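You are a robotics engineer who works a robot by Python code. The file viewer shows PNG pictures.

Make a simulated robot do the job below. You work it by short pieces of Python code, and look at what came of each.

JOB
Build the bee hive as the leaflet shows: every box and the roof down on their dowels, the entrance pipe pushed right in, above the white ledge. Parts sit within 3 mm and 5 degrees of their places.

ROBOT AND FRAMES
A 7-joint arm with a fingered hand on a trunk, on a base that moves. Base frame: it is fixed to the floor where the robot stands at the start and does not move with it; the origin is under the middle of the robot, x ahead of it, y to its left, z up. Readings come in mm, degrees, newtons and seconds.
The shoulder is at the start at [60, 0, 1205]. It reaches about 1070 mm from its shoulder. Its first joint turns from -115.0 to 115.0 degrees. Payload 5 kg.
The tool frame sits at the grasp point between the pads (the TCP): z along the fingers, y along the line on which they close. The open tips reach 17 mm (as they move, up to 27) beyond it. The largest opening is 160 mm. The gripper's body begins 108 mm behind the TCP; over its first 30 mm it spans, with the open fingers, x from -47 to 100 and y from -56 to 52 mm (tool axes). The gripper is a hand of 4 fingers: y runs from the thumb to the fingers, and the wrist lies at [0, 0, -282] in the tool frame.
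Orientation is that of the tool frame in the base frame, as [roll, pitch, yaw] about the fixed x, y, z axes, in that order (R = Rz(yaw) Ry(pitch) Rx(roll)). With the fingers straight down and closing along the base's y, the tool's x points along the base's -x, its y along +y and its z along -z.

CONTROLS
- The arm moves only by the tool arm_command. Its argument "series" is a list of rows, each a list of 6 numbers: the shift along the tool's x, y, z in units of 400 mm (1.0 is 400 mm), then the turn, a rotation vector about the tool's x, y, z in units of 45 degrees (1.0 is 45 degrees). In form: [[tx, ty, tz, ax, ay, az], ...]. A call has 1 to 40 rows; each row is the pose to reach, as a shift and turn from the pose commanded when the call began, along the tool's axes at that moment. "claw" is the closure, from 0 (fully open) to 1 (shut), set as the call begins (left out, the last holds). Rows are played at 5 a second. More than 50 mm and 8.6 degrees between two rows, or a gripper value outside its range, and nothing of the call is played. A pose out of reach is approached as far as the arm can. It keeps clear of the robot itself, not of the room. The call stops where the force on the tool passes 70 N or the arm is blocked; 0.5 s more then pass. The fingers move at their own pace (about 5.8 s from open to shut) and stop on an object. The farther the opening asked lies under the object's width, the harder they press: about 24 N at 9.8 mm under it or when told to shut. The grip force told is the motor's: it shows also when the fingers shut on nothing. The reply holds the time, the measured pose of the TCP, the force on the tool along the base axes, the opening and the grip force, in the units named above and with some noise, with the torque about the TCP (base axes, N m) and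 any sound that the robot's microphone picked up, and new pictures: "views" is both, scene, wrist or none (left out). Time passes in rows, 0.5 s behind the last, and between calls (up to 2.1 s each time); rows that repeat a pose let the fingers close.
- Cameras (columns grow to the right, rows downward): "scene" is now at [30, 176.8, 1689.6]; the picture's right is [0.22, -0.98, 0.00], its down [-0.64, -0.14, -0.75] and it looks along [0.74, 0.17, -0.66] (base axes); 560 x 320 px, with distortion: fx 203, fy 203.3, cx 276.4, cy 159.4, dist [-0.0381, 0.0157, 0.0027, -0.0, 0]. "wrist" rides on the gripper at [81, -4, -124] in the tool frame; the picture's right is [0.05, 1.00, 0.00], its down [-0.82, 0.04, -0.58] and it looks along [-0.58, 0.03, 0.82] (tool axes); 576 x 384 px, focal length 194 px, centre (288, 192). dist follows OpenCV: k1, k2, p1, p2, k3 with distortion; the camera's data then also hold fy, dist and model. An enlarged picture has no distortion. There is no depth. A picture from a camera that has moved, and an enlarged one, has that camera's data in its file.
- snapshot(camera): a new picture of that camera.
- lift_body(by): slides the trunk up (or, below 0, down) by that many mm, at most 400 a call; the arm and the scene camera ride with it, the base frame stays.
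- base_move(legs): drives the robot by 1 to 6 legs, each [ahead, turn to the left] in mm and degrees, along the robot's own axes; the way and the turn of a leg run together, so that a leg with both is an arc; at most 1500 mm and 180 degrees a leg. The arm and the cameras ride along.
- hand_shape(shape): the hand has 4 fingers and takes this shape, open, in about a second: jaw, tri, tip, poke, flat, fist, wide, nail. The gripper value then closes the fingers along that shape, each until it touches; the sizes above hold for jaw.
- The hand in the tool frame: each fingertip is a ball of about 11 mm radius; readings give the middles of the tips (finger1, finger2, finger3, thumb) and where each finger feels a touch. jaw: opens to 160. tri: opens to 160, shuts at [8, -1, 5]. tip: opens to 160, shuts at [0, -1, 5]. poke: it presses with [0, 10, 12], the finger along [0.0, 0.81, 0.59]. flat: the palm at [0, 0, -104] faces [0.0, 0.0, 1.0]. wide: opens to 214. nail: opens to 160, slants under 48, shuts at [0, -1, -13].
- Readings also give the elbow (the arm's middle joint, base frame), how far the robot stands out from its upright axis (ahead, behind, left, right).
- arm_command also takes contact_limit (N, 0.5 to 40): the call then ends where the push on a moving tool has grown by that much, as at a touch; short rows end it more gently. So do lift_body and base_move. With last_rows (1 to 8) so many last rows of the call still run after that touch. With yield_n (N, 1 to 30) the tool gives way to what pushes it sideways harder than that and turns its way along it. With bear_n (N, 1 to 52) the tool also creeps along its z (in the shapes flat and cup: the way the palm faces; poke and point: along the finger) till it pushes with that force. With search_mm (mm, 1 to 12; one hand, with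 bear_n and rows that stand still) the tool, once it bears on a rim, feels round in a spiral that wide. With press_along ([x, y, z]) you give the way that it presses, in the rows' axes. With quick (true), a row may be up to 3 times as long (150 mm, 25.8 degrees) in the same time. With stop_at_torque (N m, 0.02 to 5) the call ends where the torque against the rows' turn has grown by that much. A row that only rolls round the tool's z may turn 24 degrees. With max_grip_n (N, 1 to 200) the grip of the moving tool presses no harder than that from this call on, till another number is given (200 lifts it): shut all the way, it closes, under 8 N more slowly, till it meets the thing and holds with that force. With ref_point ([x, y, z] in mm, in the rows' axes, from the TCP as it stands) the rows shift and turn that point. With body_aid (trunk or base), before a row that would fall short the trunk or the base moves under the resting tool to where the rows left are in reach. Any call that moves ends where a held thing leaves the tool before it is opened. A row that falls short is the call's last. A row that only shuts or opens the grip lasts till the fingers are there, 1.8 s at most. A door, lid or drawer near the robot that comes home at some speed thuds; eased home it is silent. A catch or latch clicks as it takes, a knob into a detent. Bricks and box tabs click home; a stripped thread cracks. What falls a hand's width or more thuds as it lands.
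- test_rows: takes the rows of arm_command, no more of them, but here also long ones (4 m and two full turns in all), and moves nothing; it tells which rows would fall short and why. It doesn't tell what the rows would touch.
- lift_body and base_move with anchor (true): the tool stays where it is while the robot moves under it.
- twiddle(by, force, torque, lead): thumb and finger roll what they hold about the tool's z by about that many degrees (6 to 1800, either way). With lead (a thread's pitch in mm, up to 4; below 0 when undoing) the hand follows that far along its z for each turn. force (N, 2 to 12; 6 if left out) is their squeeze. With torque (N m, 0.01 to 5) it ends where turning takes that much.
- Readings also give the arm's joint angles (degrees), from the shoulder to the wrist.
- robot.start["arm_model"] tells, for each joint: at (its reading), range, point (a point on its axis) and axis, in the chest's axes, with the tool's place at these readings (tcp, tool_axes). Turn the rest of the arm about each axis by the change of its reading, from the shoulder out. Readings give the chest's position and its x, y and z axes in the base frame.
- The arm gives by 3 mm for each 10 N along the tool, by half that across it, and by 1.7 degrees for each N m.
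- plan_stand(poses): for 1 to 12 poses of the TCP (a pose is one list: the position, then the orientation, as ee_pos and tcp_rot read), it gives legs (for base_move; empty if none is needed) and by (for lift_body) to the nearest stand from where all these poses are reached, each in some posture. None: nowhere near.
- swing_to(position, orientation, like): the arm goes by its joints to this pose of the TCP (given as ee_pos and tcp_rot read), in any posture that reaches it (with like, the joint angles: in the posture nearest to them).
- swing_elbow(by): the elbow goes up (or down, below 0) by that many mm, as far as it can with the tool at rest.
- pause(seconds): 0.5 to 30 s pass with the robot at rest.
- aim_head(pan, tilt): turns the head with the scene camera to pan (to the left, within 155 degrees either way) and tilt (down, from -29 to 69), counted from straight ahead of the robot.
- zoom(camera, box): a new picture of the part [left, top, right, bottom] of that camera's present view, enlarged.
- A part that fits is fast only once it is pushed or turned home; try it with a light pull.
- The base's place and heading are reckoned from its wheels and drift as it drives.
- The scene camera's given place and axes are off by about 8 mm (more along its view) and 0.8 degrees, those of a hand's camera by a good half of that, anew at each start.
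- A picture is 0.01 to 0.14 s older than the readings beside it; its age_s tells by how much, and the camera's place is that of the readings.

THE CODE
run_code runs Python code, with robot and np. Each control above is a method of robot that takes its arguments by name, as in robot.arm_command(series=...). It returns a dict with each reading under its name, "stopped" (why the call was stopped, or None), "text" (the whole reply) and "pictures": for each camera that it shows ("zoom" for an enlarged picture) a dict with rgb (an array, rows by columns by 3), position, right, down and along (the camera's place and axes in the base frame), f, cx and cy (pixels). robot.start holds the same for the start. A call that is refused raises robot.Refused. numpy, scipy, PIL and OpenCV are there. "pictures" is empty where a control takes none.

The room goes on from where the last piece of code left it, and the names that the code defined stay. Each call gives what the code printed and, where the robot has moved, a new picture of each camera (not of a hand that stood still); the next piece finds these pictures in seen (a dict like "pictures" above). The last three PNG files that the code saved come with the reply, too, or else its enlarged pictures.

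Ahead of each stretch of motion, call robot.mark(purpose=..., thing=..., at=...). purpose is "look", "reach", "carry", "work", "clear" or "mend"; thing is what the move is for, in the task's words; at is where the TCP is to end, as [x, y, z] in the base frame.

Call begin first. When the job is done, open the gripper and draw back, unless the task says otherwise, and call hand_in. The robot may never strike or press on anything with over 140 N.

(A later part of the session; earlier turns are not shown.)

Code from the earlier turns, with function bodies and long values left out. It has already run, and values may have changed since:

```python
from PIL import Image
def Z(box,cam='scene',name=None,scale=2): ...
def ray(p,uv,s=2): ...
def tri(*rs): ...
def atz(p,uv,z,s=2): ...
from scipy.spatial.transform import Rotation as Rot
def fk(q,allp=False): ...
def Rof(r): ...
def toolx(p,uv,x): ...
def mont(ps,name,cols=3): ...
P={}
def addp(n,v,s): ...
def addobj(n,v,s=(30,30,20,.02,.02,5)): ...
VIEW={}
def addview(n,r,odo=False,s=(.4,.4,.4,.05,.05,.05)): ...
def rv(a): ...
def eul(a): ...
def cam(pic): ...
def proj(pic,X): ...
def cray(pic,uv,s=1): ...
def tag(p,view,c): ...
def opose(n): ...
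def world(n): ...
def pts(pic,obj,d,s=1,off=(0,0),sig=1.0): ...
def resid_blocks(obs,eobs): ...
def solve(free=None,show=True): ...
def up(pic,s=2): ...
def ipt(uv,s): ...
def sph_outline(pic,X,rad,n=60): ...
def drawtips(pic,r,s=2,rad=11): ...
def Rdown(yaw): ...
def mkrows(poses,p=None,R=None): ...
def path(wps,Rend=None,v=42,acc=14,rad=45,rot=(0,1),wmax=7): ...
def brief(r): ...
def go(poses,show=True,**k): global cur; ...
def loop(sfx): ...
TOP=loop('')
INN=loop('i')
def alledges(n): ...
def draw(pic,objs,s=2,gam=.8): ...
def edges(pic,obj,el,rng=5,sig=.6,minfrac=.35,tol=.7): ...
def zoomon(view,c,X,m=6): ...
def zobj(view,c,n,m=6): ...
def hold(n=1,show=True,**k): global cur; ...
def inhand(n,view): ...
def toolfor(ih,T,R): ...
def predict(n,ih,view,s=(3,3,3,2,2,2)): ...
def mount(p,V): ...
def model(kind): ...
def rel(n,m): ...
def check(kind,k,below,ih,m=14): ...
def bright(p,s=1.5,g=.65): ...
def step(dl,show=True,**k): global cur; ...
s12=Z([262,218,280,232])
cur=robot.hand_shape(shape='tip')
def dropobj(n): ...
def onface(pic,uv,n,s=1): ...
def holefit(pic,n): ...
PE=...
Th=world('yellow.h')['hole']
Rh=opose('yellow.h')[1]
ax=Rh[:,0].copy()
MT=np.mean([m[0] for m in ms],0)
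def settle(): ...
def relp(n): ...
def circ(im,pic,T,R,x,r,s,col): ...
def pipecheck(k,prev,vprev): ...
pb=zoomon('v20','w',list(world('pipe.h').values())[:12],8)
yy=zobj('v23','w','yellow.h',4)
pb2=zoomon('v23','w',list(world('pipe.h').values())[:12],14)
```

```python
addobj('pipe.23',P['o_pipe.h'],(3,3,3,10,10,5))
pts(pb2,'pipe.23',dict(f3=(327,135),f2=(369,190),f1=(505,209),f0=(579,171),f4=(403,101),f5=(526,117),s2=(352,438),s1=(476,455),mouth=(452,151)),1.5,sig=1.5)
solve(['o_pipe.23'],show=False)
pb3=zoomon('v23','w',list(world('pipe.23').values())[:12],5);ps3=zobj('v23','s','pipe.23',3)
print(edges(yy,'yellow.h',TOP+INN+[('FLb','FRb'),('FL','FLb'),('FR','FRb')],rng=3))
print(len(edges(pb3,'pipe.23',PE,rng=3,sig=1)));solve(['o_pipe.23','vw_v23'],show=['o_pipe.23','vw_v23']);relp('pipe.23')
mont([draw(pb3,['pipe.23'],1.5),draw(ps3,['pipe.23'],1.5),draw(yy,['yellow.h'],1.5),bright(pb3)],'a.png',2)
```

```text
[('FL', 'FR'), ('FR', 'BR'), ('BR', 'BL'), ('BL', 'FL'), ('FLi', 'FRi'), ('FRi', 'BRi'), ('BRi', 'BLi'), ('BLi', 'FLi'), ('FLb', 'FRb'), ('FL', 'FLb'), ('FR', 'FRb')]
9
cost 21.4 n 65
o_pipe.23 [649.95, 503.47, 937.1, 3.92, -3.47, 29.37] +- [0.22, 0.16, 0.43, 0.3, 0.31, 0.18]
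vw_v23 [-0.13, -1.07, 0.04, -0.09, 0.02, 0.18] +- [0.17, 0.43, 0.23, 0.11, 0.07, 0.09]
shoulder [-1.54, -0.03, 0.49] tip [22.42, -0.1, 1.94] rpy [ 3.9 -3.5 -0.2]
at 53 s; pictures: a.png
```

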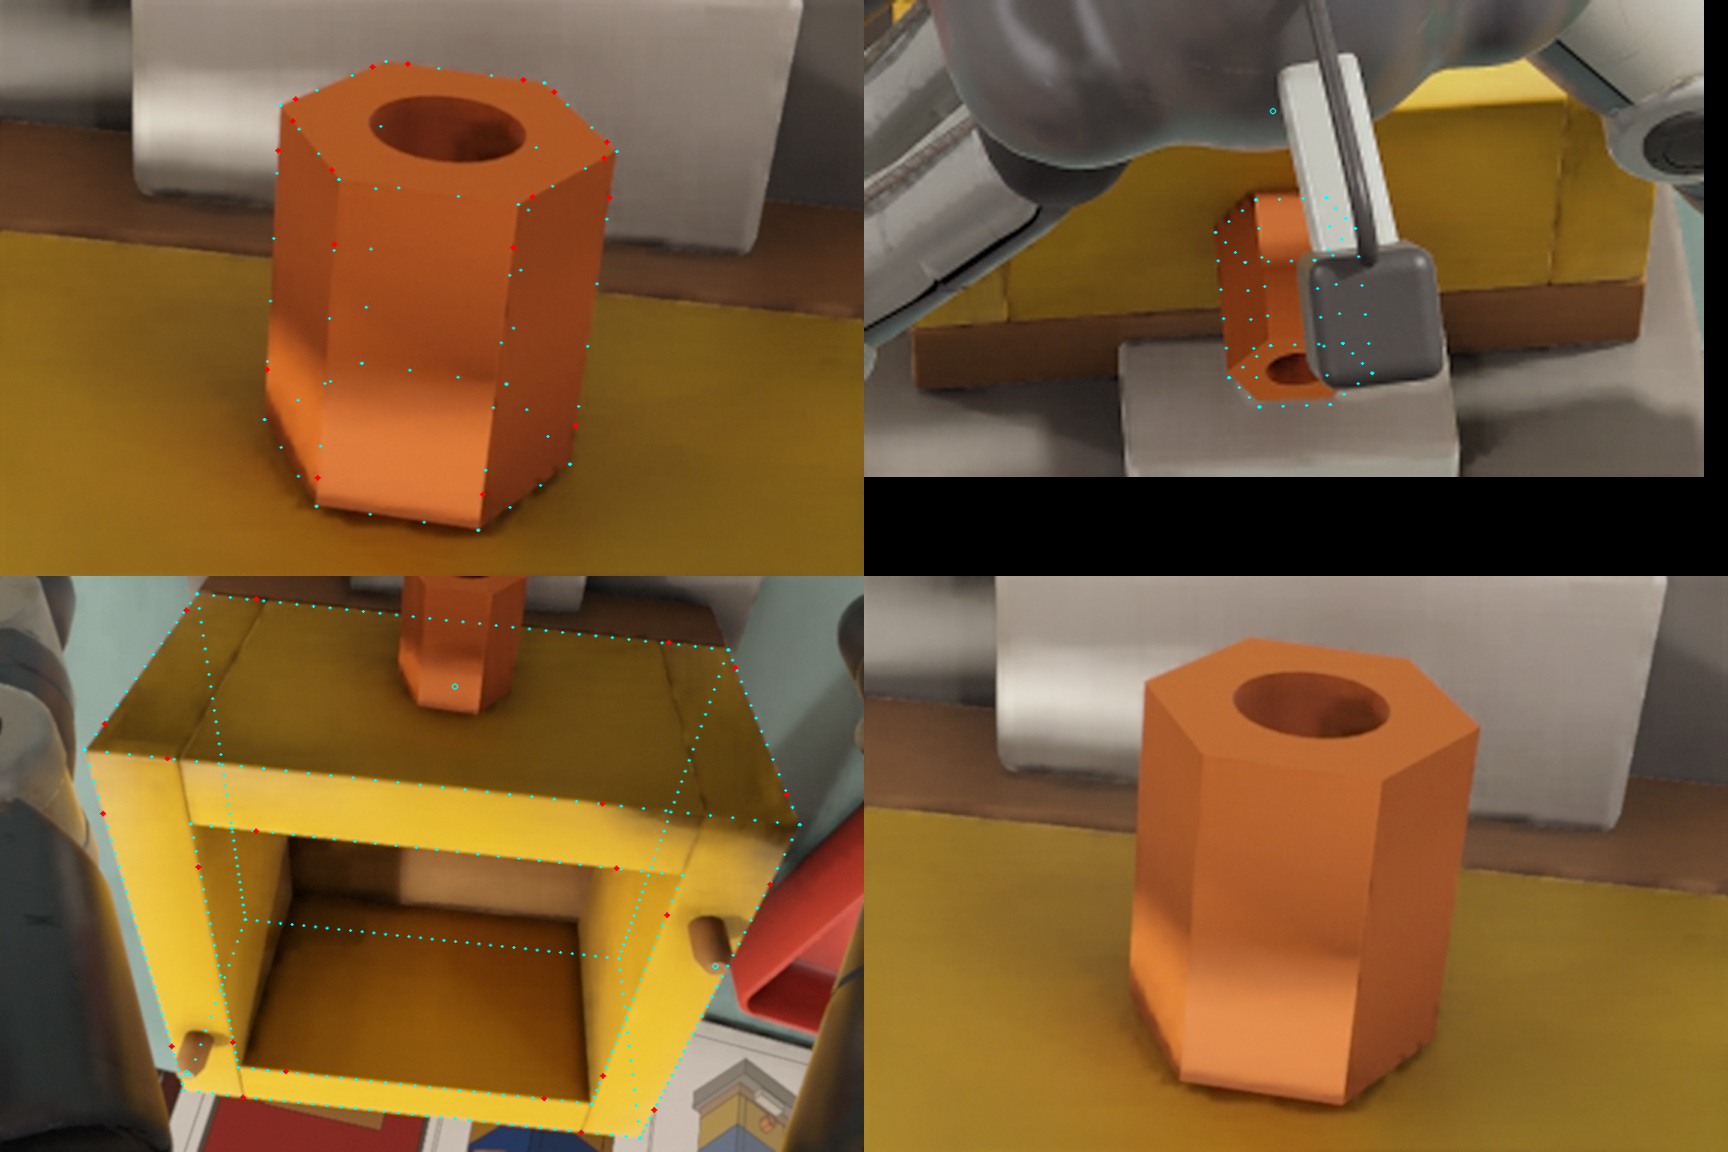

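```python
def truetool(v):
    V=VIEW[v];e=P['vw_'+v];Q=rv(V['R']@e[3:]);o_=V['p']+V['R']@MT
    return o_+V['R']@e[:3]+Q@(V['p']-o_),Q@V['R']
def inhand2(n,v):
    T,R=opose(n);p,Rt=truetool(v);return Rt.T@(T-p),Rt.T@R
print(inhand2('pipe.18','v18')[0],inhand2('pipe.23','v23')[0])
pt,Rt=truetool('v23');Tp,Rp=opose('pipe.23');gp=Tp+Rp@[-18.5,0,0]
dR=rv(ax*5);Rn=dR@Rt;dp=gp-Rn@np.array([0,-0.3,5.3])-pt;print(Rh.T@dp)
c0=np.array(cur['ee_pos']);R_=Rof(cur)
robot.mark(purpose='mend',thing='entrance pipe',at=(c0+dp).tolist())
go([(c0+dp*f,rv(ax*5*f)@R_) for f in np.linspace(0,1,13)[1:]],claw=0.78)
settle();addview('v24',cur,s=(1.5,1.5,1.5,.3,.3,.3))
yy=zobj('v24','w','yellow.h',4);pb2=zoomon('v24','w',list(world('pipe.h').values())[:12],14)
for rng in(8,3):
    edges(yy,'yellow.h',[('FL','FR'),('BL','FL')]+INN,rng=rng);solve(['vw_v24'],show=False)
pt,Rt=truetool('v24');print([Rp.T@(pt+Rt@np.array(t_)-Tp) for t_ in cur['fingertips']])
Image.fromarray(draw(pb2,['pipe.23'],1.5)).save('a.png')
```

```text
[-18.1  -0.4   7.3] [-17.1  -0.7   7.4]
[-1.3 -0.4 -3. ]
time_s: 55.4
ee_pos: [633.4, 494.1, 942.0]
tcp_rot: [178.1, 0.6, -148.6]
contact_force: [-0.4, -0.6, -0.2]
moment: [-0.03, 0.04, 0.03]
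finger_gap: 34.3
gripper_force: 0.0
shape: tip
fingertips: [[30.9, 123.9, -13.8], [0.3, 23.2, 5.6], [-29.9, 122.7, -14.2], [-0.2, -29.5, 3.1]]
joint angles: [-32.2, 29.3, -4.4, 115.6, -3.3, 39.9, -96.1]
joints allow a turn about the tool's z of: [360.0, -120.0]
chest position: [216.4, 152.9, 1204.9]
settled [634.1 495.2 942.4] [ 178.1    0.6 -148.6]
[array([-52.4, 123.4,  16.8]), array([-19.3,  23.1,  -0.7]), array([  8.4, 124.2,  14.1]), array([-16.9, -29.4,   3.5])]
at 55 s; pictures: scene, wrist, a.png
```

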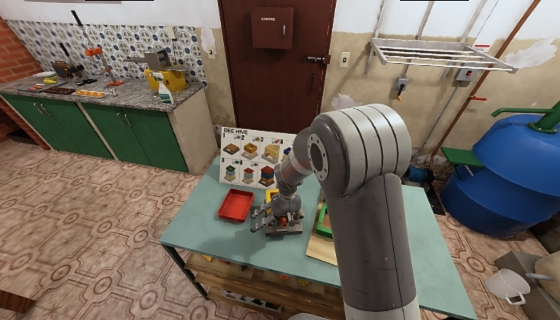

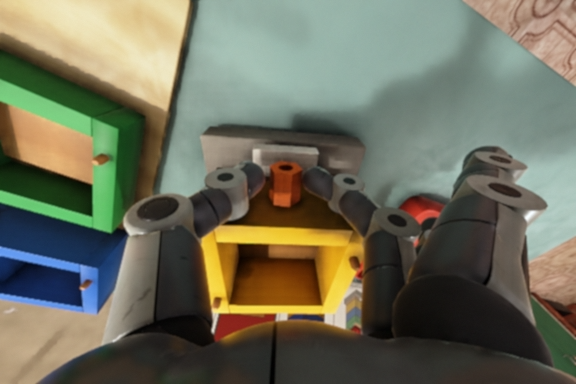

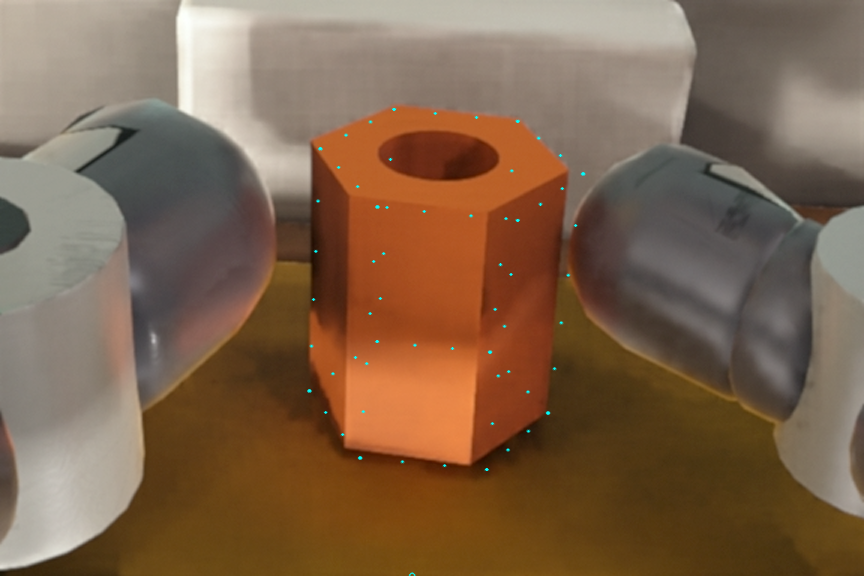

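```python
addobj('pipe.24',P['o_pipe.23'],(3,3,3,10,10,5))
pts(pb2,'pipe.24',dict(f3=(311,143),f2=(350,196),f1=(487,211),f0=(567,170),f4=(394,107),f5=(518,119),s2=(345,447),s1=(471,465),mouth=(439,155)),1.5,sig=1.5)
solve(['o_pipe.24'],show=False);relp('pipe.24')
step([[0,0,-.4],[0,0,-.6],[0,0,-.6],[0,0,-.6],[0,0,-.6]],claw=1.0,max_grip_n=14)
def pview(k):
    v='v%d'%k;settle();addview(v,cur,s=(1.5,1.5,1.5,.3,.3,.3));yy=zobj(v,'w','yellow.h',4)
    for rng in(8,3):
        edges(yy,'yellow.h',[('FL','FR'),('BL','FL'),('BR','BL')]+INN,rng=rng);solve(['vw_'+v],show=False)
    return v,yy
v,yy=pview(25);pb2=zoomon(v,'w',list(world('pipe.h').values())[:12],10)
mont([draw(pb2,['pipe.h'],1.5),draw(yy,['yellow.h'],1.5)],'a.png',2)
```

```text
shoulder [-1.19, -0.17, -0.54] tip [22.72, 0.68, 1.44] rpy [10.8 -4.7  2.1]
time_s: 57.7
ee_pos: [634.9, 494.7, 940.3]
tcp_rot: [178.1, 0.6, -148.6]
contact_force: [0.0, 0.8, 0.7]
mean force: [0.27, 0.01, 0.31]
moment: [-0.02, 0.01, 0.0]
finger_gap: 19.0
gripper_force: 14.3
shape: tip
fingertips: [[30.2, 94.9, 4.4], [-0.4, 18.3, 5.9], [-29.1, 98.4, 2.6], [-0.4, -23.1, 4.4]]
touch: [-, [0.0, 10.1, 3.9], -, [0.0, -13.4, 6.7]]
joint angles: [-32.2, 29.5, -4.4, 115.6, -3.3, 39.8, -96.0]
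joints allow a turn about the tool's z of: [360.0, -120.0]
chest position: [216.2, 152.9, 1204.9]
settled [633.9 495.1 941.8] [ 178.1    0.6 -148.5]
at 58 s; pictures: scene, wrist, a.png
```

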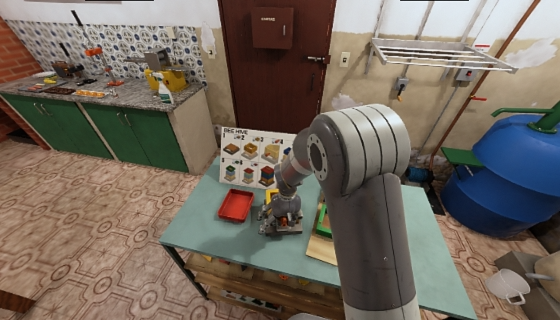

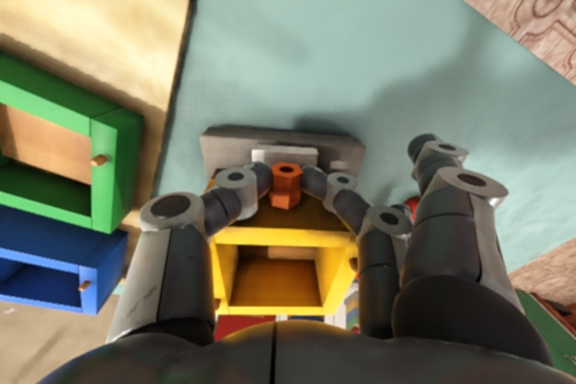

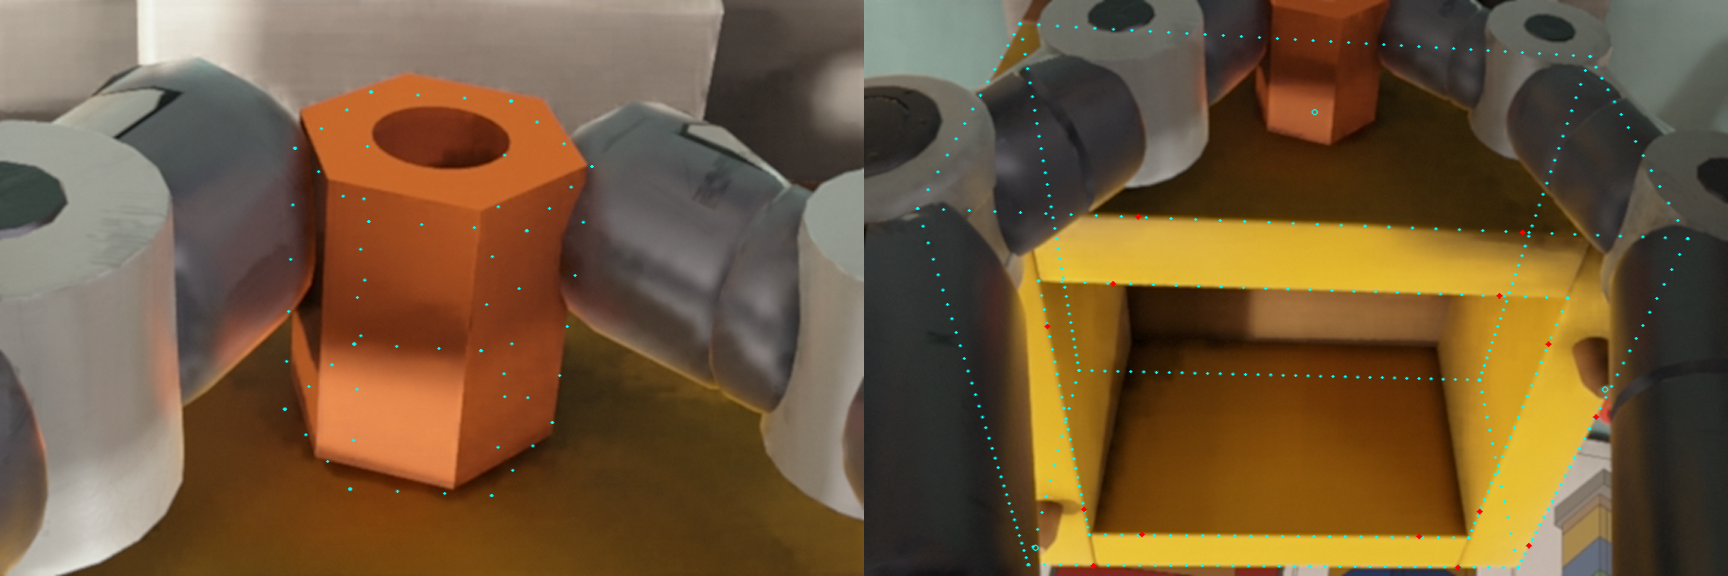

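```python
addobj('pipe.25',P['o_pipe.24'],(3,3,3,15,10,5))
pts(pb2,'pipe.25',dict(f3=(302,107),f2=(328,179),f1=(481,212),f0=(586,168),f4=(407,73),f5=(546,100),s2=(316,456),s1=(454,490),s0=(552,434),mouth=(441,137)),1.5,sig=1.5)
solve(['o_pipe.25'],show=False);print(len(edges(pb2,'pipe.25',[e for e in PE if e not in(('f0','s0'),('f3','s3'))],rng=3,sig=1)));solve(['o_pipe.25'],show=False);relp('pipe.25')
ihp=inhand2('pipe.25','v25');print(ihp[0])
pt,Rt=truetool('v25');c0=np.array(cur['ee_pos']);R_=Rof(cur)
Tp,Rp=opose('pipe.25');e0=Rot.from_matrix(Rh.T@Rp).as_euler('xyz',degrees=True);s0=Rh.T@(Tp-Th)
def tocmd(p,R): return p-pt+c0,R@Rt.T@R_
pp_=[]
for d,fa_,fr_ in [(-1.5,.6,.08),(-4,1,.2),(-10,1,.38),(-17,1,.56),(-23,1,.74),(-27,1,.9),(-29,1,1)]:
    pp_.append(tocmd(*toolfor(ihp,Th+Rh@[s0[0]+d,s0[1]*(1-fa_),s0[2]*(1-fa_)],Rh@eul([e0[0]*(1-fr_),e0[1]*(1-fa_),e0[2]*(1-fa_)]))))
print(robot.test_rows(series=mkrows(pp_+[tocmd(*toolfor(ihp,Th,Rh))]))['text'])
robot.mark(purpose='mend',thing='entrance pipe',at=pp_[-1][0].tolist())
go(pp_,contact_limit=8)
v,yy=pview(26);pt,Rt=truetool(v);addobj('pipe.26',np.r_[pt+Rt@ihp[0],Rot.from_matrix(Rt@ihp[1]).as_euler('xyz',degrees=True)],(1,1,1,5,5,3))
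pb2=zoomon(v,'w',list(world('pipe.26').values())+[Th],6)
mont([circ(draw(pb2,['pipe.26'],1.5),pb2,Th,Rh,0,8.35,1.5,(255,0,255)),draw(yy,['yellow.h'],1.5)],'a.png',2)
```

```text
8
shoulder [-1.74, -0.1, 0.69] tip [22.25, 0.13, 1.6] rpy [17.6 -2.2  0.5]
[-18.2  -0.9   3.5]
every row is in reach
fingertips at the last pose, as now bent (base frame): [[563.0, 560.0, 912.0], [627.0, 511.0, 930.0], [613.0, 593.0, 911.0], [647.0, 477.0, 943.0]]
time_s: 59.7
ee_pos: [608.3, 481.4, 940.9]
tcp_rot: [-164.2, -1.4, -149.8]
contact_force: [0.1, -0.5, -0.2]
moment: [0.0, 0.01, 0.01]
finger_gap: 19.0
gripper_force: 14.5
shape: tip
fingertips: [[30.2, 94.9, 4.4], [-0.4, 18.3, 5.9], [-30.7, 96.3, 4.9], [-0.4, -23.1, 4.4]]
touch: [-, [-0.5, 10.2, 4.4], -, [0.3, -13.0, 6.9]]
joint angles: [-52.2, 32.3, -15.7, 114.4, -21.5, 48.6, -74.9]
joints allow a turn about the tool's z of: [340.0, -120.0]
chest position: [216.3, 153.0, 1204.9]
settled [608.8 482.6 939.5] [-164.1   -1.5 -149.8]
at 60 s; pictures: scene, wrist, a.png
```

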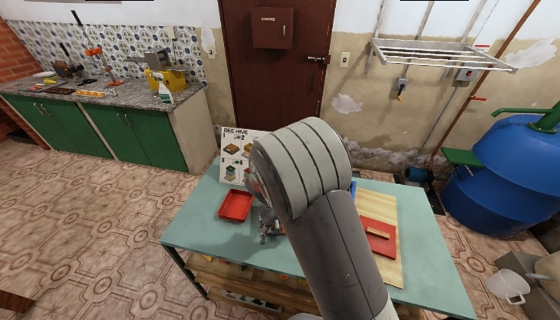

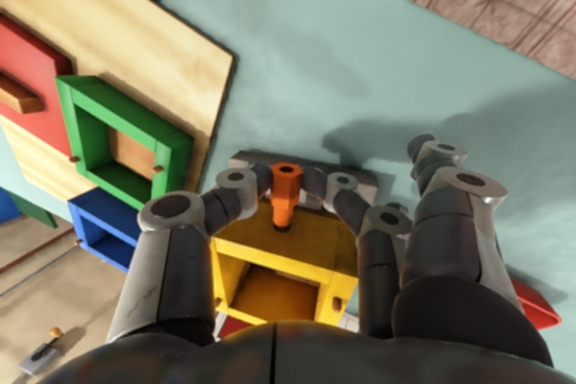

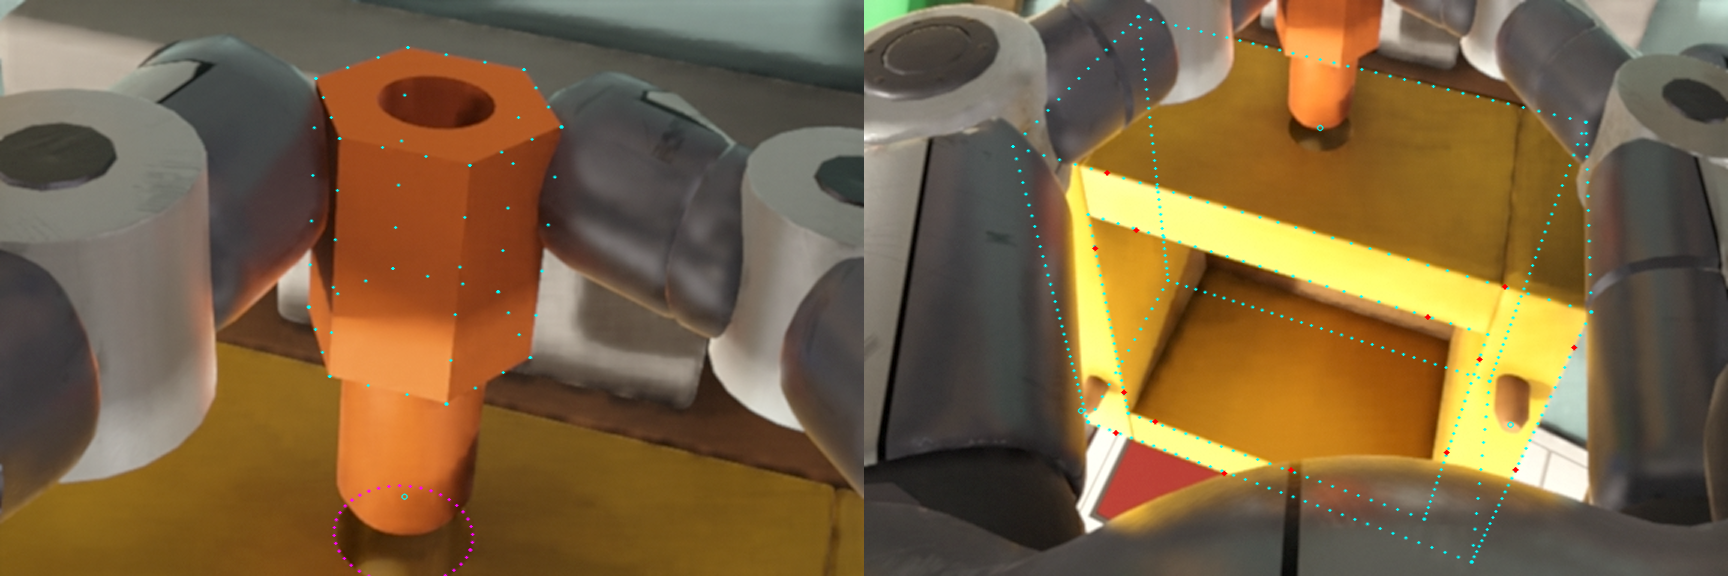

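```python
edges(yy,'yellow.h',[('FL','FR'),('BL','FL'),('FLb','FRb')]+INN,rng=3);solve(['vw_v26'],show=False)
def pipenow(k,ihp):
    pt,Rt=truetool('v%d'%k);addobj('pipe.%d'%k,np.r_[pt+Rt@ihp[0],Rot.from_matrix(Rt@ihp[1]).as_euler('xyz',degrees=True)],(1,1,1,5,5,3));relp('pipe.%d'%k)
pipenow(26,ihp)
s0=Rh.T@(opose('pipe.26')[0]-Th)
assert abs(s0[1])<2 and abs(s0[2])<2
cor=np.array([0,-s0[1],-s0[2]+0.2])
robot.mark(purpose='work',thing='entrance pipe',at=(np.array(cur['ee_pos'])-Rh@s0).tolist())
step([Rh@(cor+[d,0,0]) for d in (3,7,11,16,21,26,-s0[0]-1,-s0[0]+2,-s0[0]+4.5,-s0[0]+7,-s0[0]+8.5)],contact_limit=13)
v,yy=pview(27);pipenow(27,ihp);pb2=zoomon(v,'w',list(world('pipe.h').values())[:12],10)
PE2=[e for e in PE if e not in(('f0','s0'),('f3','s3'))]
for rng in(8,3): edges(pb2,'pipe.27',PE2,rng=rng,sig=1);solve(['o_pipe.27'],show=False)
relp('pipe.27')
mont([draw(pb2,['pipe.h','pipe.27'],1.5),draw(yy,['yellow.h'],1.5)],'a.png',2)
```

```text
shoulder [-29.85, -0.11, -0.11] tip [-5.85, -0.17, 0.14] rpy [-0.2 -0.6 -0.1]
time_s: 62.7
ee_pos: [635.7, 499.6, 941.8]
tcp_rot: [-164.1, -2.0, -150.0]
contact_force: [-2.9, -1.3, 2.5]
moment: [-0.05, 0.0, -0.04]
finger_gap: 19.9
gripper_force: 14.3
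shape: tip
fingertips: [[30.2, 94.9, 4.4], [-0.4, 18.3, 5.9], [-30.3, 93.6, 3.8], [-0.4, -21.5, 4.1]]
touch: [-, [0.1, 11.0, 4.3], -, [0.4, -12.5, 5.5]]
joint angles: [-49.6, 35.6, -14.8, 107.9, -21.8, 52.5, -78.2]
joints allow a turn about the tool's z of: [340.0, -110.0]
chest position: [216.0, 152.8, 1204.9]
stopped in row 11: the force on the tool changed by as much as was asked; the commanded pose now lies on the row's line, as far along as the tool got
settled [635.9 498.1 939.8] [-164.2   -2.  -150. ]
shoulder [0.13, -0.09, -0.32] tip [24.13, -0.23, -0.35] rpy [-0.2  0.1 -0.3]
shoulder [-0.32, 0.44, 0.28] tip [23.68, 0.47, 0.39] rpy [-0.6 -0.3  0.1]
at 63 s; pictures: scene, wrist, a.png
```

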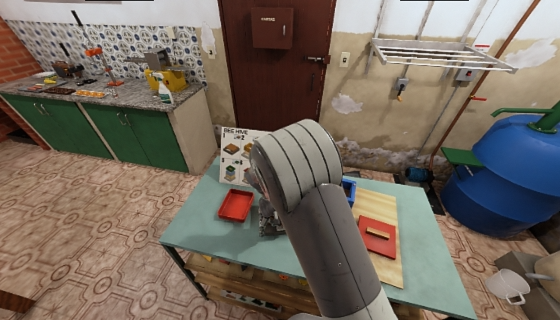

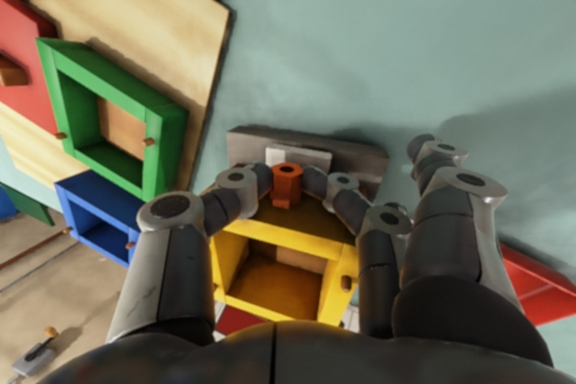

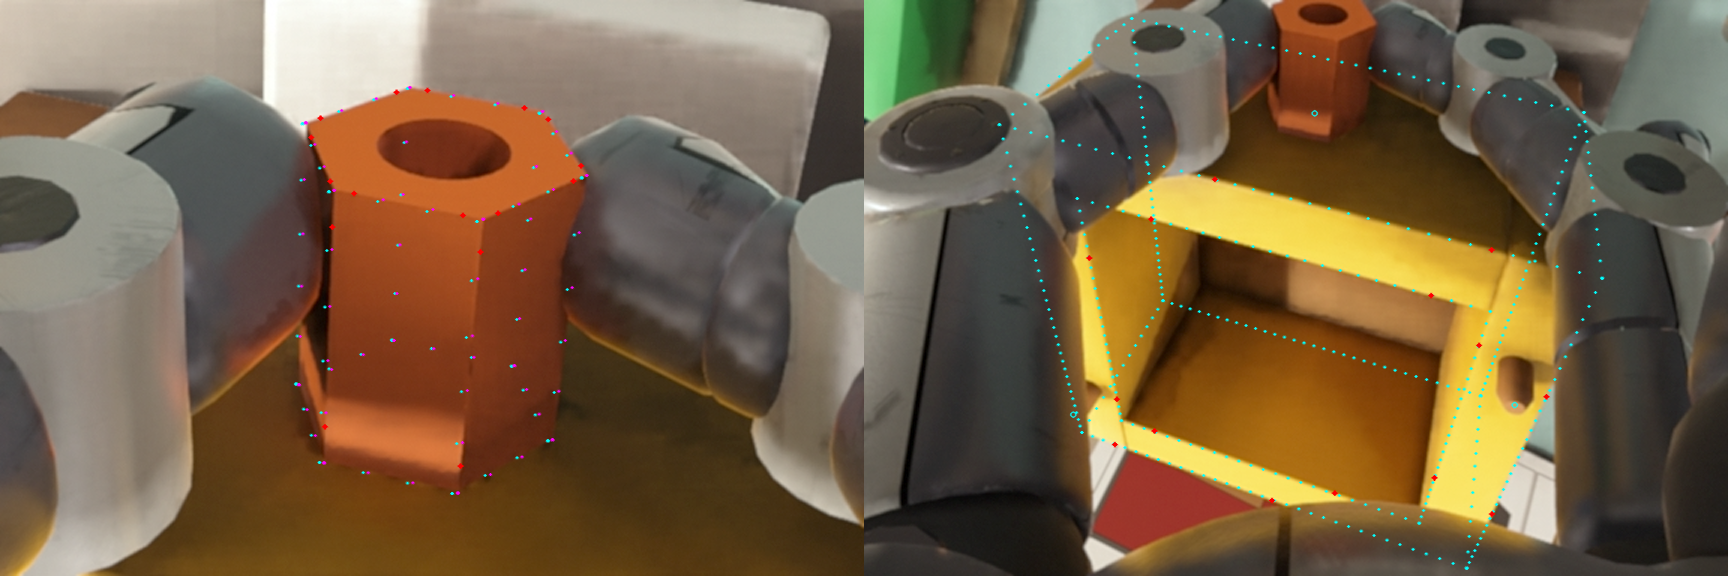

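```python
robot.mark(purpose='clear',thing='entrance pipe',at=cur['ee_pos'])
step([Rh@[-1.0,-0.2,0.7]]*2)
hold(1,claw=0.70)
v,yy=pview(28);addobj('pipe.28',P['o_pipe.27'],(3,3,3,10,10,5));pb2=zoomon(v,'w',list(world('pipe.h').values())[:12],10)
for rng in(16,8,3): ne=edges(pb2,'pipe.28',PE,rng=rng,sig=1);solve(['o_pipe.28'],show=False)
relp('pipe.28');print(len(ne))
mont([draw(pb2,['pipe.h','pipe.28'],1.5),draw(yy,['yellow.h'],1.5)],'a.png',2)
```

```text
time_s: 63.1
ee_pos: [636.8, 497.9, 941.5]
tcp_rot: [-164.2, -1.9, -150.0]
contact_force: [-0.6, -0.5, 0.4]
moment: [-0.03, -0.04, 0.03]
finger_gap: 19.9
gripper_force: 14.5
shape: tip
fingertips: [[30.2, 94.9, 4.4], [-0.4, 18.3, 5.9], [-30.3, 93.6, 3.8], [-0.4, -21.5, 4.1]]
touch: [-, [-0.1, 11.3, 4.4], -, [0.2, -13.0, 5.7]]
joint angles: [-49.6, 35.4, -14.9, 108.2, -21.8, 52.3, -78.2]
joints allow a turn about the tool's z of: [340.0, -110.0]
chest position: [216.1, 152.9, 1204.9]
time_s: 64.6
ee_pos: [636.3, 497.6, 941.5]
tcp_rot: [-164.2, -1.9, -150.0]
contact_force: [0.2, 0.6, -0.3]
mean force: [-0.59, -0.08, -0.16]
moment: [0.03, -0.04, 0.02]
finger_gap: 48.1
gripper_force: 0.1
shape: tip
fingertips: [[30.3, 123.1, -13.8], [0.2, 34.2, 5.6], [-30.1, 124.0, -14.1], [0.4, -36.7, 4.4]]
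joint angles: [-49.6, 35.4, -14.9, 108.3, -21.9, 52.3, -78.1]
joints allow a turn about the tool's z of: [340.0, -110.0]
chest position: [216.1, 153.0, 1204.9]
settled [636.1 497.9 941.3] [-164.2   -2.  -149.9]
shoulder [-1.13, 0.18, 0.32] tip [22.83, 1.08, 1.4] rpy [-0.7 -2.6  2.1]
10
at 65 s; pictures: scene, wrist, a.png
```

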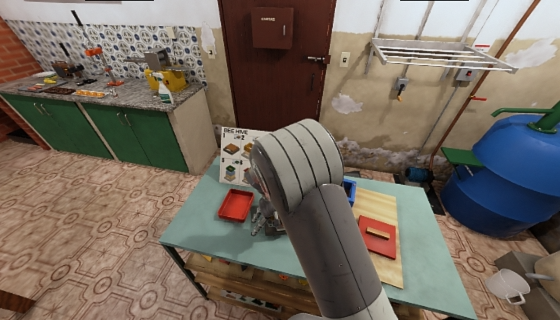

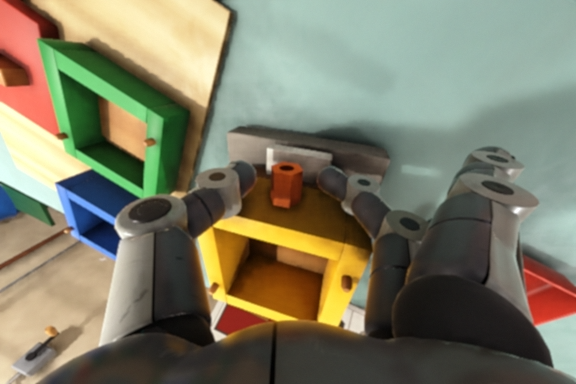

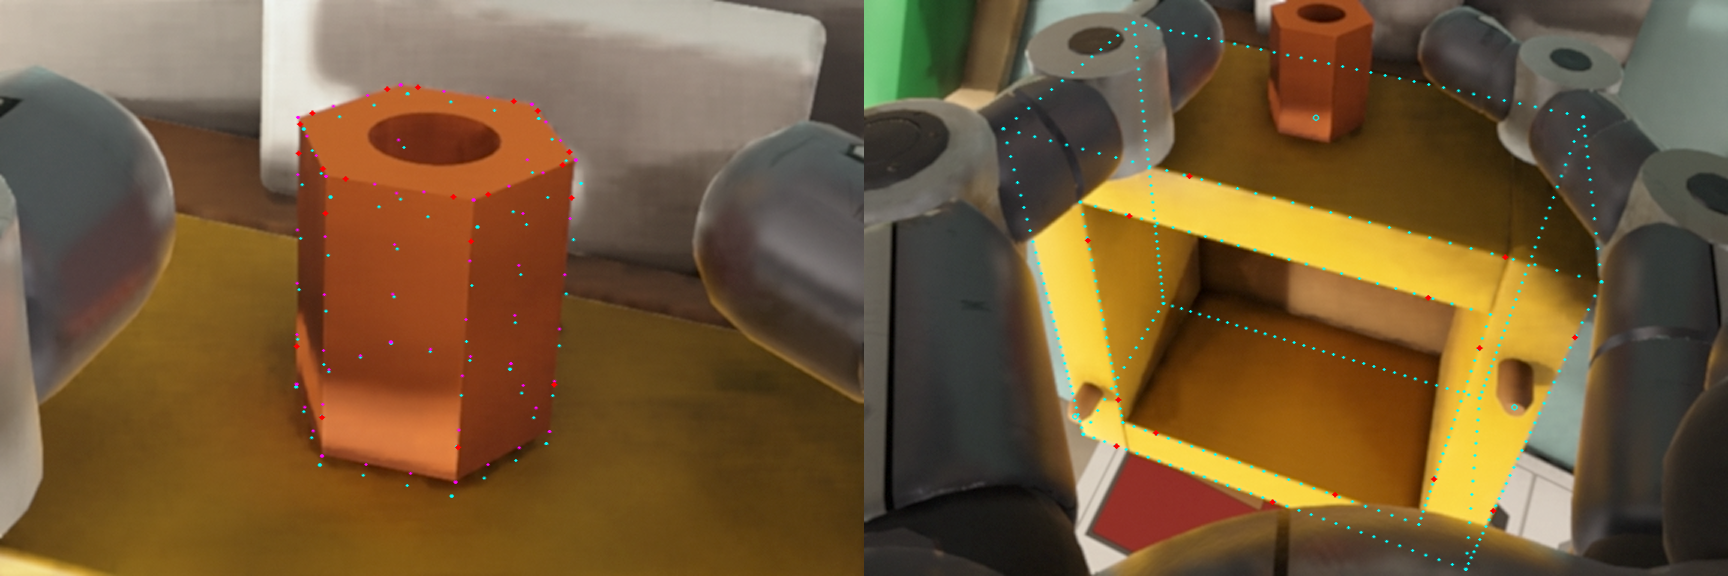

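```python
T=P['o_blue'][:3].copy();yw=P['o_blue'][5];c0=np.array(cur['ee_pos'])
robot.mark(purpose='reach',thing='blue box',at=(T+[0,0,-11]).tolist())
pp_=path([c0+Rh@[-16,8,88],[790,385,1030],T+[-6,3,75],T+[0,0,38]],Rdown(yw),v=32,acc=8,rad=35,rot=(.14,.75))
print(len(pp_),robot.test_rows(series=mkrows(pp_))['text'])
go(pp_,claw=0.0,max_grip_n=200,show=False)
cur=robot.hand_shape(shape='jaw');brief(cur);settle()
addview('v29',cur,s=(.8,.8,.8,.15,.15,.15));b29=zobj('v29','w','blue',10);bs29=zobj('v29','s','blue',4);hs29=zoomon('v29','s',list(world('yellow.h').values())+list(world('pipe.h').values()),4)
mont([draw(b29,['blue'],1.5),draw(bs29,['blue','green'],1.5),draw(hs29,['yellow.h','pipe.28'],1.5)],'a.png',2)
```

```text
18 every row is in reach
fingertips at the last pose, as now bent (base frame): [[896.0, 443.0, 979.0], [934.0, 356.0, 959.0], [956.0, 449.0, 980.0], [941.0, 287.0, 961.0]]
time_s: 69.6
ee_pos: [937.0, 321.5, 964.8]
tcp_rot: [179.8, 0.3, -174.7]
contact_force: [0.0, 0.7, 0.4]
moment: [0.01, -0.01, 0.01]
finger_gap: 159.9
gripper_force: 0.1
shape: jaw
fingertips: [[29.7, 86.6, 9.9], [-0.5, 89.9, 5.5], [-29.9, 90.8, 6.2], [-0.1, -92.6, 4.2]]
joint angles: [-9.4, 51.9, -16.0, 70.8, -4.3, 69.4, -109.7]
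chest position: [216.3, 152.4, 1205.5]
settled [938.4 322.3 963.8] [ 179.8    0.2 -174.6]
at 70 s; pictures: scene, wrist, a.png
```

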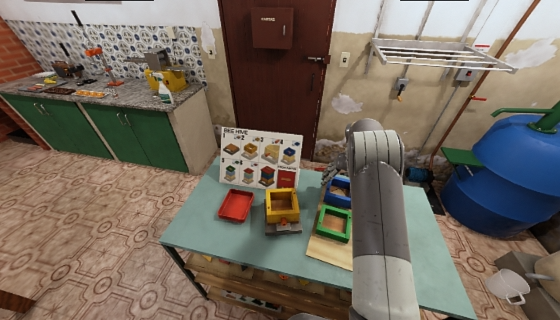

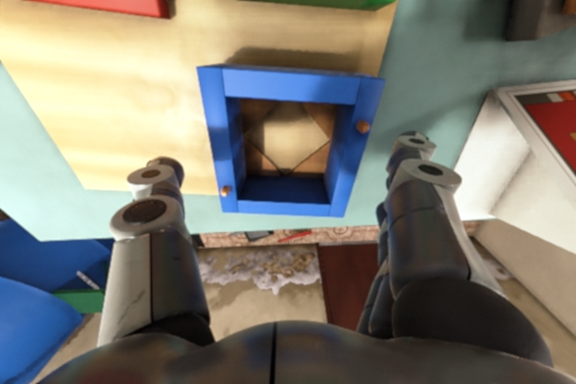

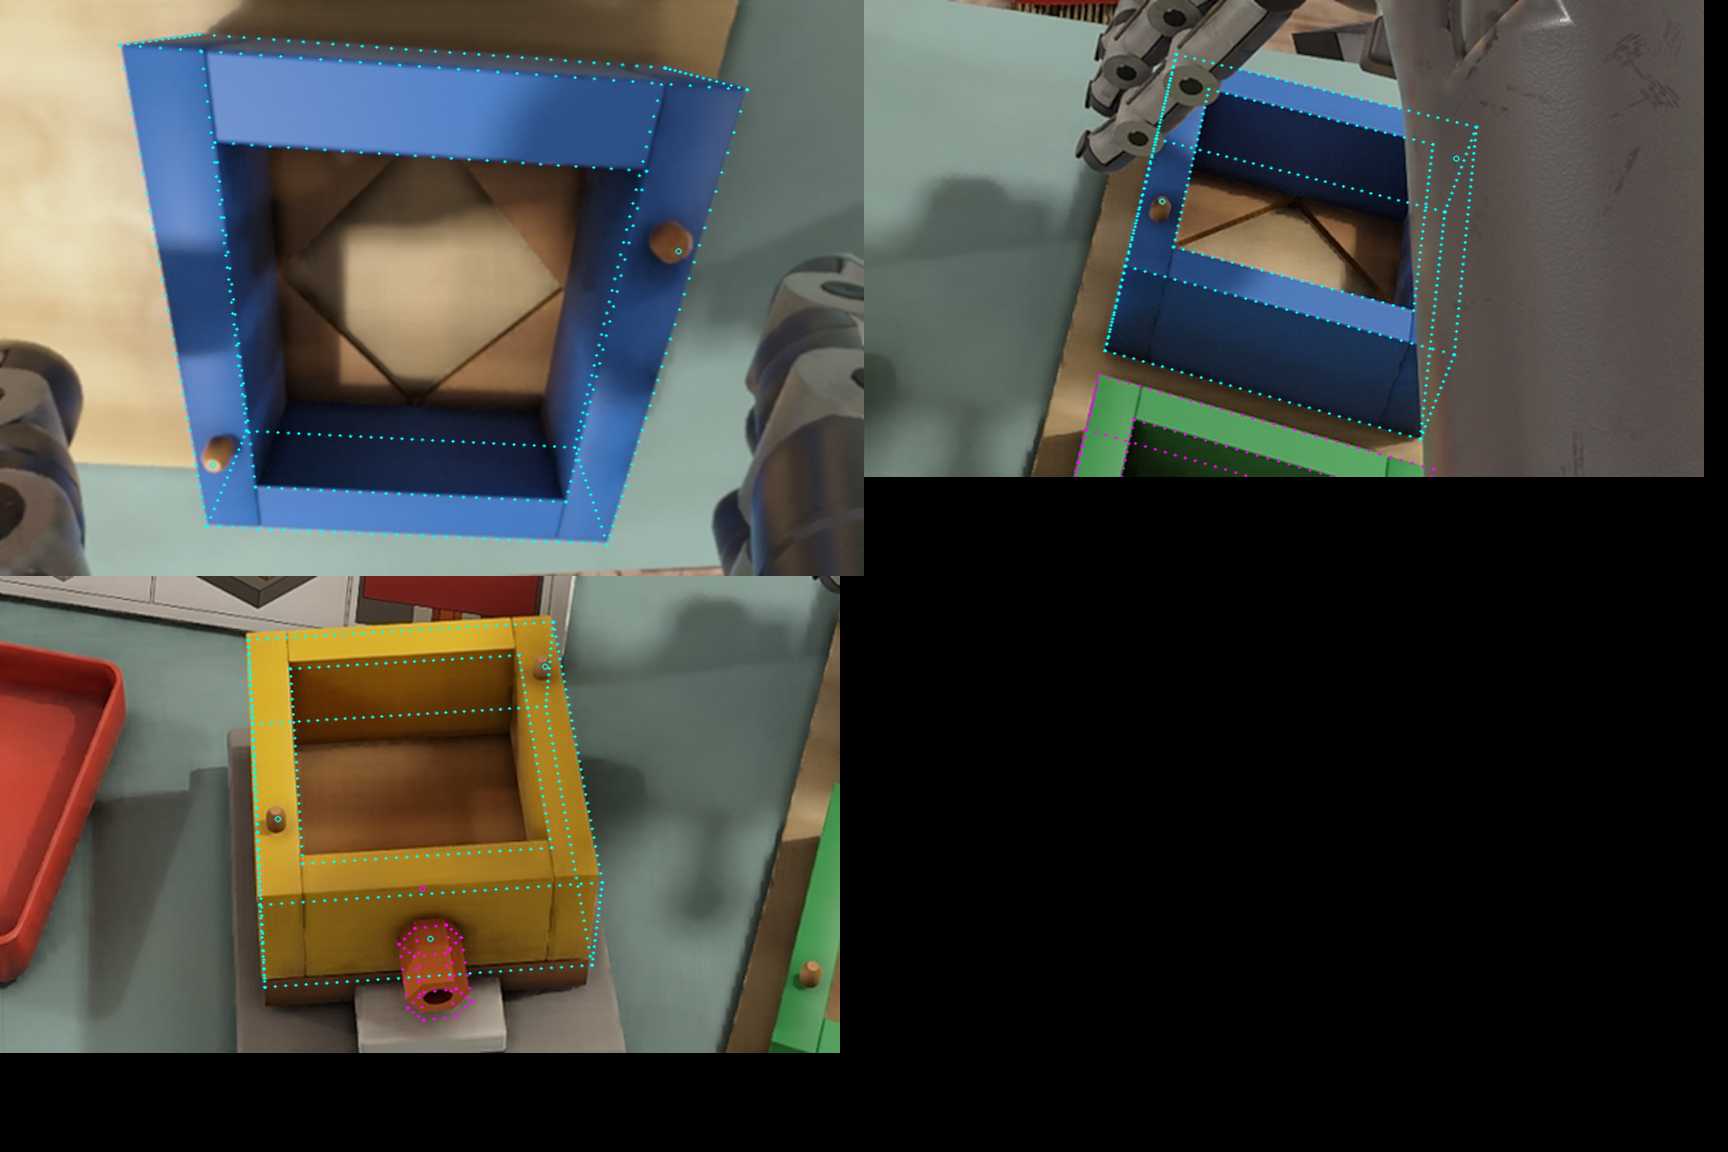

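```python
f29=tag(Z([262,212,304,238],name='b.png'),'v29','s')
edges(b29,'blue',TOP+INN,rng=3);edges(bs29,'blue',TOP+INN,rng=3);gs29=zobj('v29','s','green',4);edges(gs29,'green',TOP+INN,rng=3)
solve(['vw_v29','vs_v29'],show=['vw_v29','vs_v29'])
addobj('yellow.k',P['o_yellow.h']+[2.2,1.8,0,0,0,0],(4,4,1,.5,.5,1))
for rng in(5,3): ne=edges(hs29,'yellow.k',TOP+INN+[('FLb','FRb')],rng=rng);solve(['o_yellow.k'])
mont([draw(hs29,['yellow.k'],1.5),bright(Z([262,218,280,232])),bright(f29),bright(s12)],'a.png',2)
```

```text
cost 13.1 n 51
vw_v29 [0.09, 0.07, -0.51, -0.01, -0.06, 0.07] +- [0.31, 0.4, 0.26, 0.12, 0.11, 0.08]
vs_v29 [-0.04, -0.06, -0.03, -0.01, 0.0, 0.0] +- [0.26, 0.26, 0.28, 0.02, 0.02, 0.02]
cost 5.4 n 25
o_yellow.k [712.85, 539.87, 968.61, -0.04, -0.05, 29.48] +- [0.53, 0.26, 0.77, 0.29, 0.2, 0.17]
cost 6.5 n 25
o_yellow.k [712.89, 539.93, 968.52, 0.03, -0.05, 29.54] +- [0.54, 0.26, 0.78, 0.28, 0.2, 0.16]
at 70 s; pictures: b.png, a.png
```

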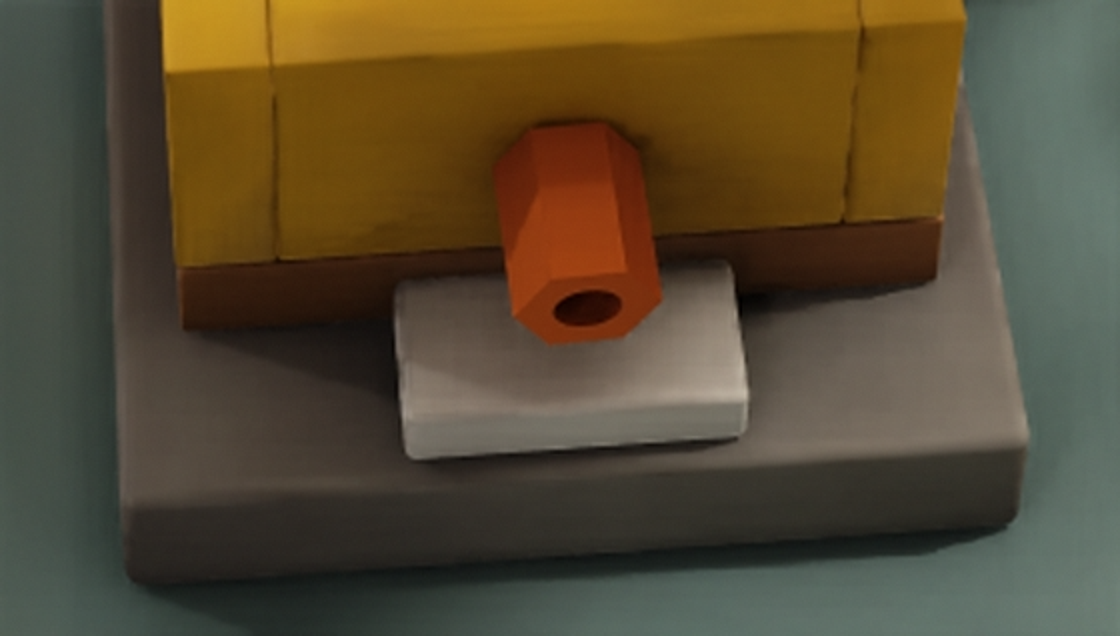

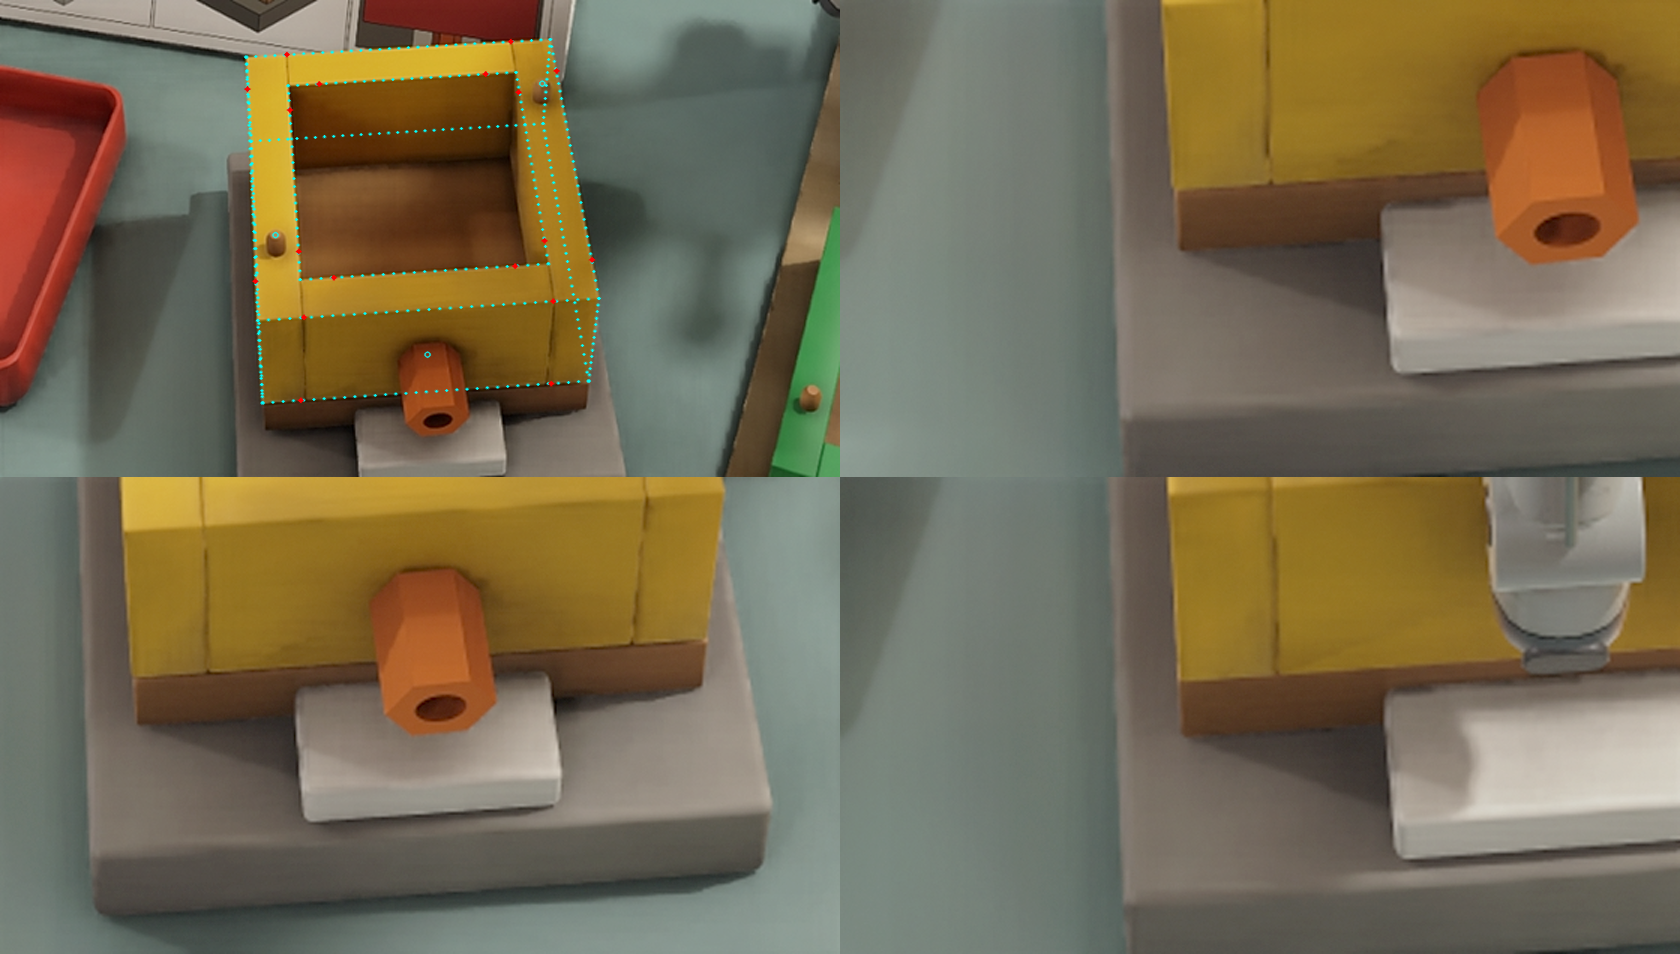

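```python
addobj('yellow.k',np.r_[P['o_yellow.k'][:2],P['o_yellow.h'][2],0,0,P['o_yellow.k'][5]],(4,4,.1,.02,.02,1));solve(['o_yellow.k'])
def delta_to(v,p,R):
    pt,Rt=truetool(v);V=VIEW[v];return p-pt+V['p'],R@Rt.T@V['R']
g,Rg=delta_to('v29',T+[0,0,-11]+Rdown(yw)@[0,.6,0],Rdown(yw))
go(path([g+[0,0,28],g],Rg,v=20,acc=10,rot=(0,.5)),show=False);print(cur['ee_pos'],cur['contact_force'],cur['stopped'])
hold(1,claw=0.25);settle()
def boxview(k,kind,init):
    v='v%d'%k;n='%s.%d'%(kind,k);addobj(n,init,(3,3,3,2,2,2));pw=zobj(v,'w',n,14)
    for rng in(10,5,3): ne=edges(pw,n,TOP+INN,rng=rng);solve(['o_'+n],show=False)
    print(n,len(ne),P['o_'+n],'in hand',inhand2(n,v)[0]);return n,v,pw
addview('v30',cur,s=(.8,.8,.8,.15,.15,.15));n,v,pw=boxview(30,'blue',P['o_blue']);ih=inhand2(n,v)
Image.fromarray(draw(pw,[n],1.5)).save('a.png')
```

```text
cost 6.8 n 25
o_yellow.k [713.09, 540.02, 968.23, 0.0, -0.0, 29.53] +- [0.16, 0.14, 0.1, 0.02, 0.02, 0.13]
[936.6, 324.1, 915.9] [0.3, 0.7, -0.3] None
time_s: 72.4
ee_pos: [936.8, 323.7, 915.4]
tcp_rot: [179.8, -0.1, -175.2]
contact_force: [0.7, -1.7, -0.3]
mean force: [-0.04, -0.17, 0.14]
moment: [0.03, -0.01, -0.02]
finger_gap: 130.1
gripper_force: 23.9
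shape: jaw
fingertips: [[29.6, 75.5, 6.1], [-0.1, 74.7, 5.8], [-30.1, 74.9, 7.5], [-0.2, -78.8, 5.1]]
touch: [[30.1, 66.1, 5.4], [-0.3, 67.3, 6.1], [-29.9, 66.4, 6.1], [1.0, -69.2, -1.9]]
joint angles: [-8.8, 55.6, -14.8, 71.3, -2.4, 64.3, -107.6]
joints allow a turn about the tool's z of: [330.0, -90.0]
chest position: [216.3, 152.3, 1205.5]
settled [936.9 323.2 914.3] [ 179.9   -0.  -175.2]
blue.30 7 [936.9 322.1 925.4   0.2   0.1   5.1] in hand [  0.1  -1.1 -11.1]
at 72 s; pictures: scene, wrist, a.png
```

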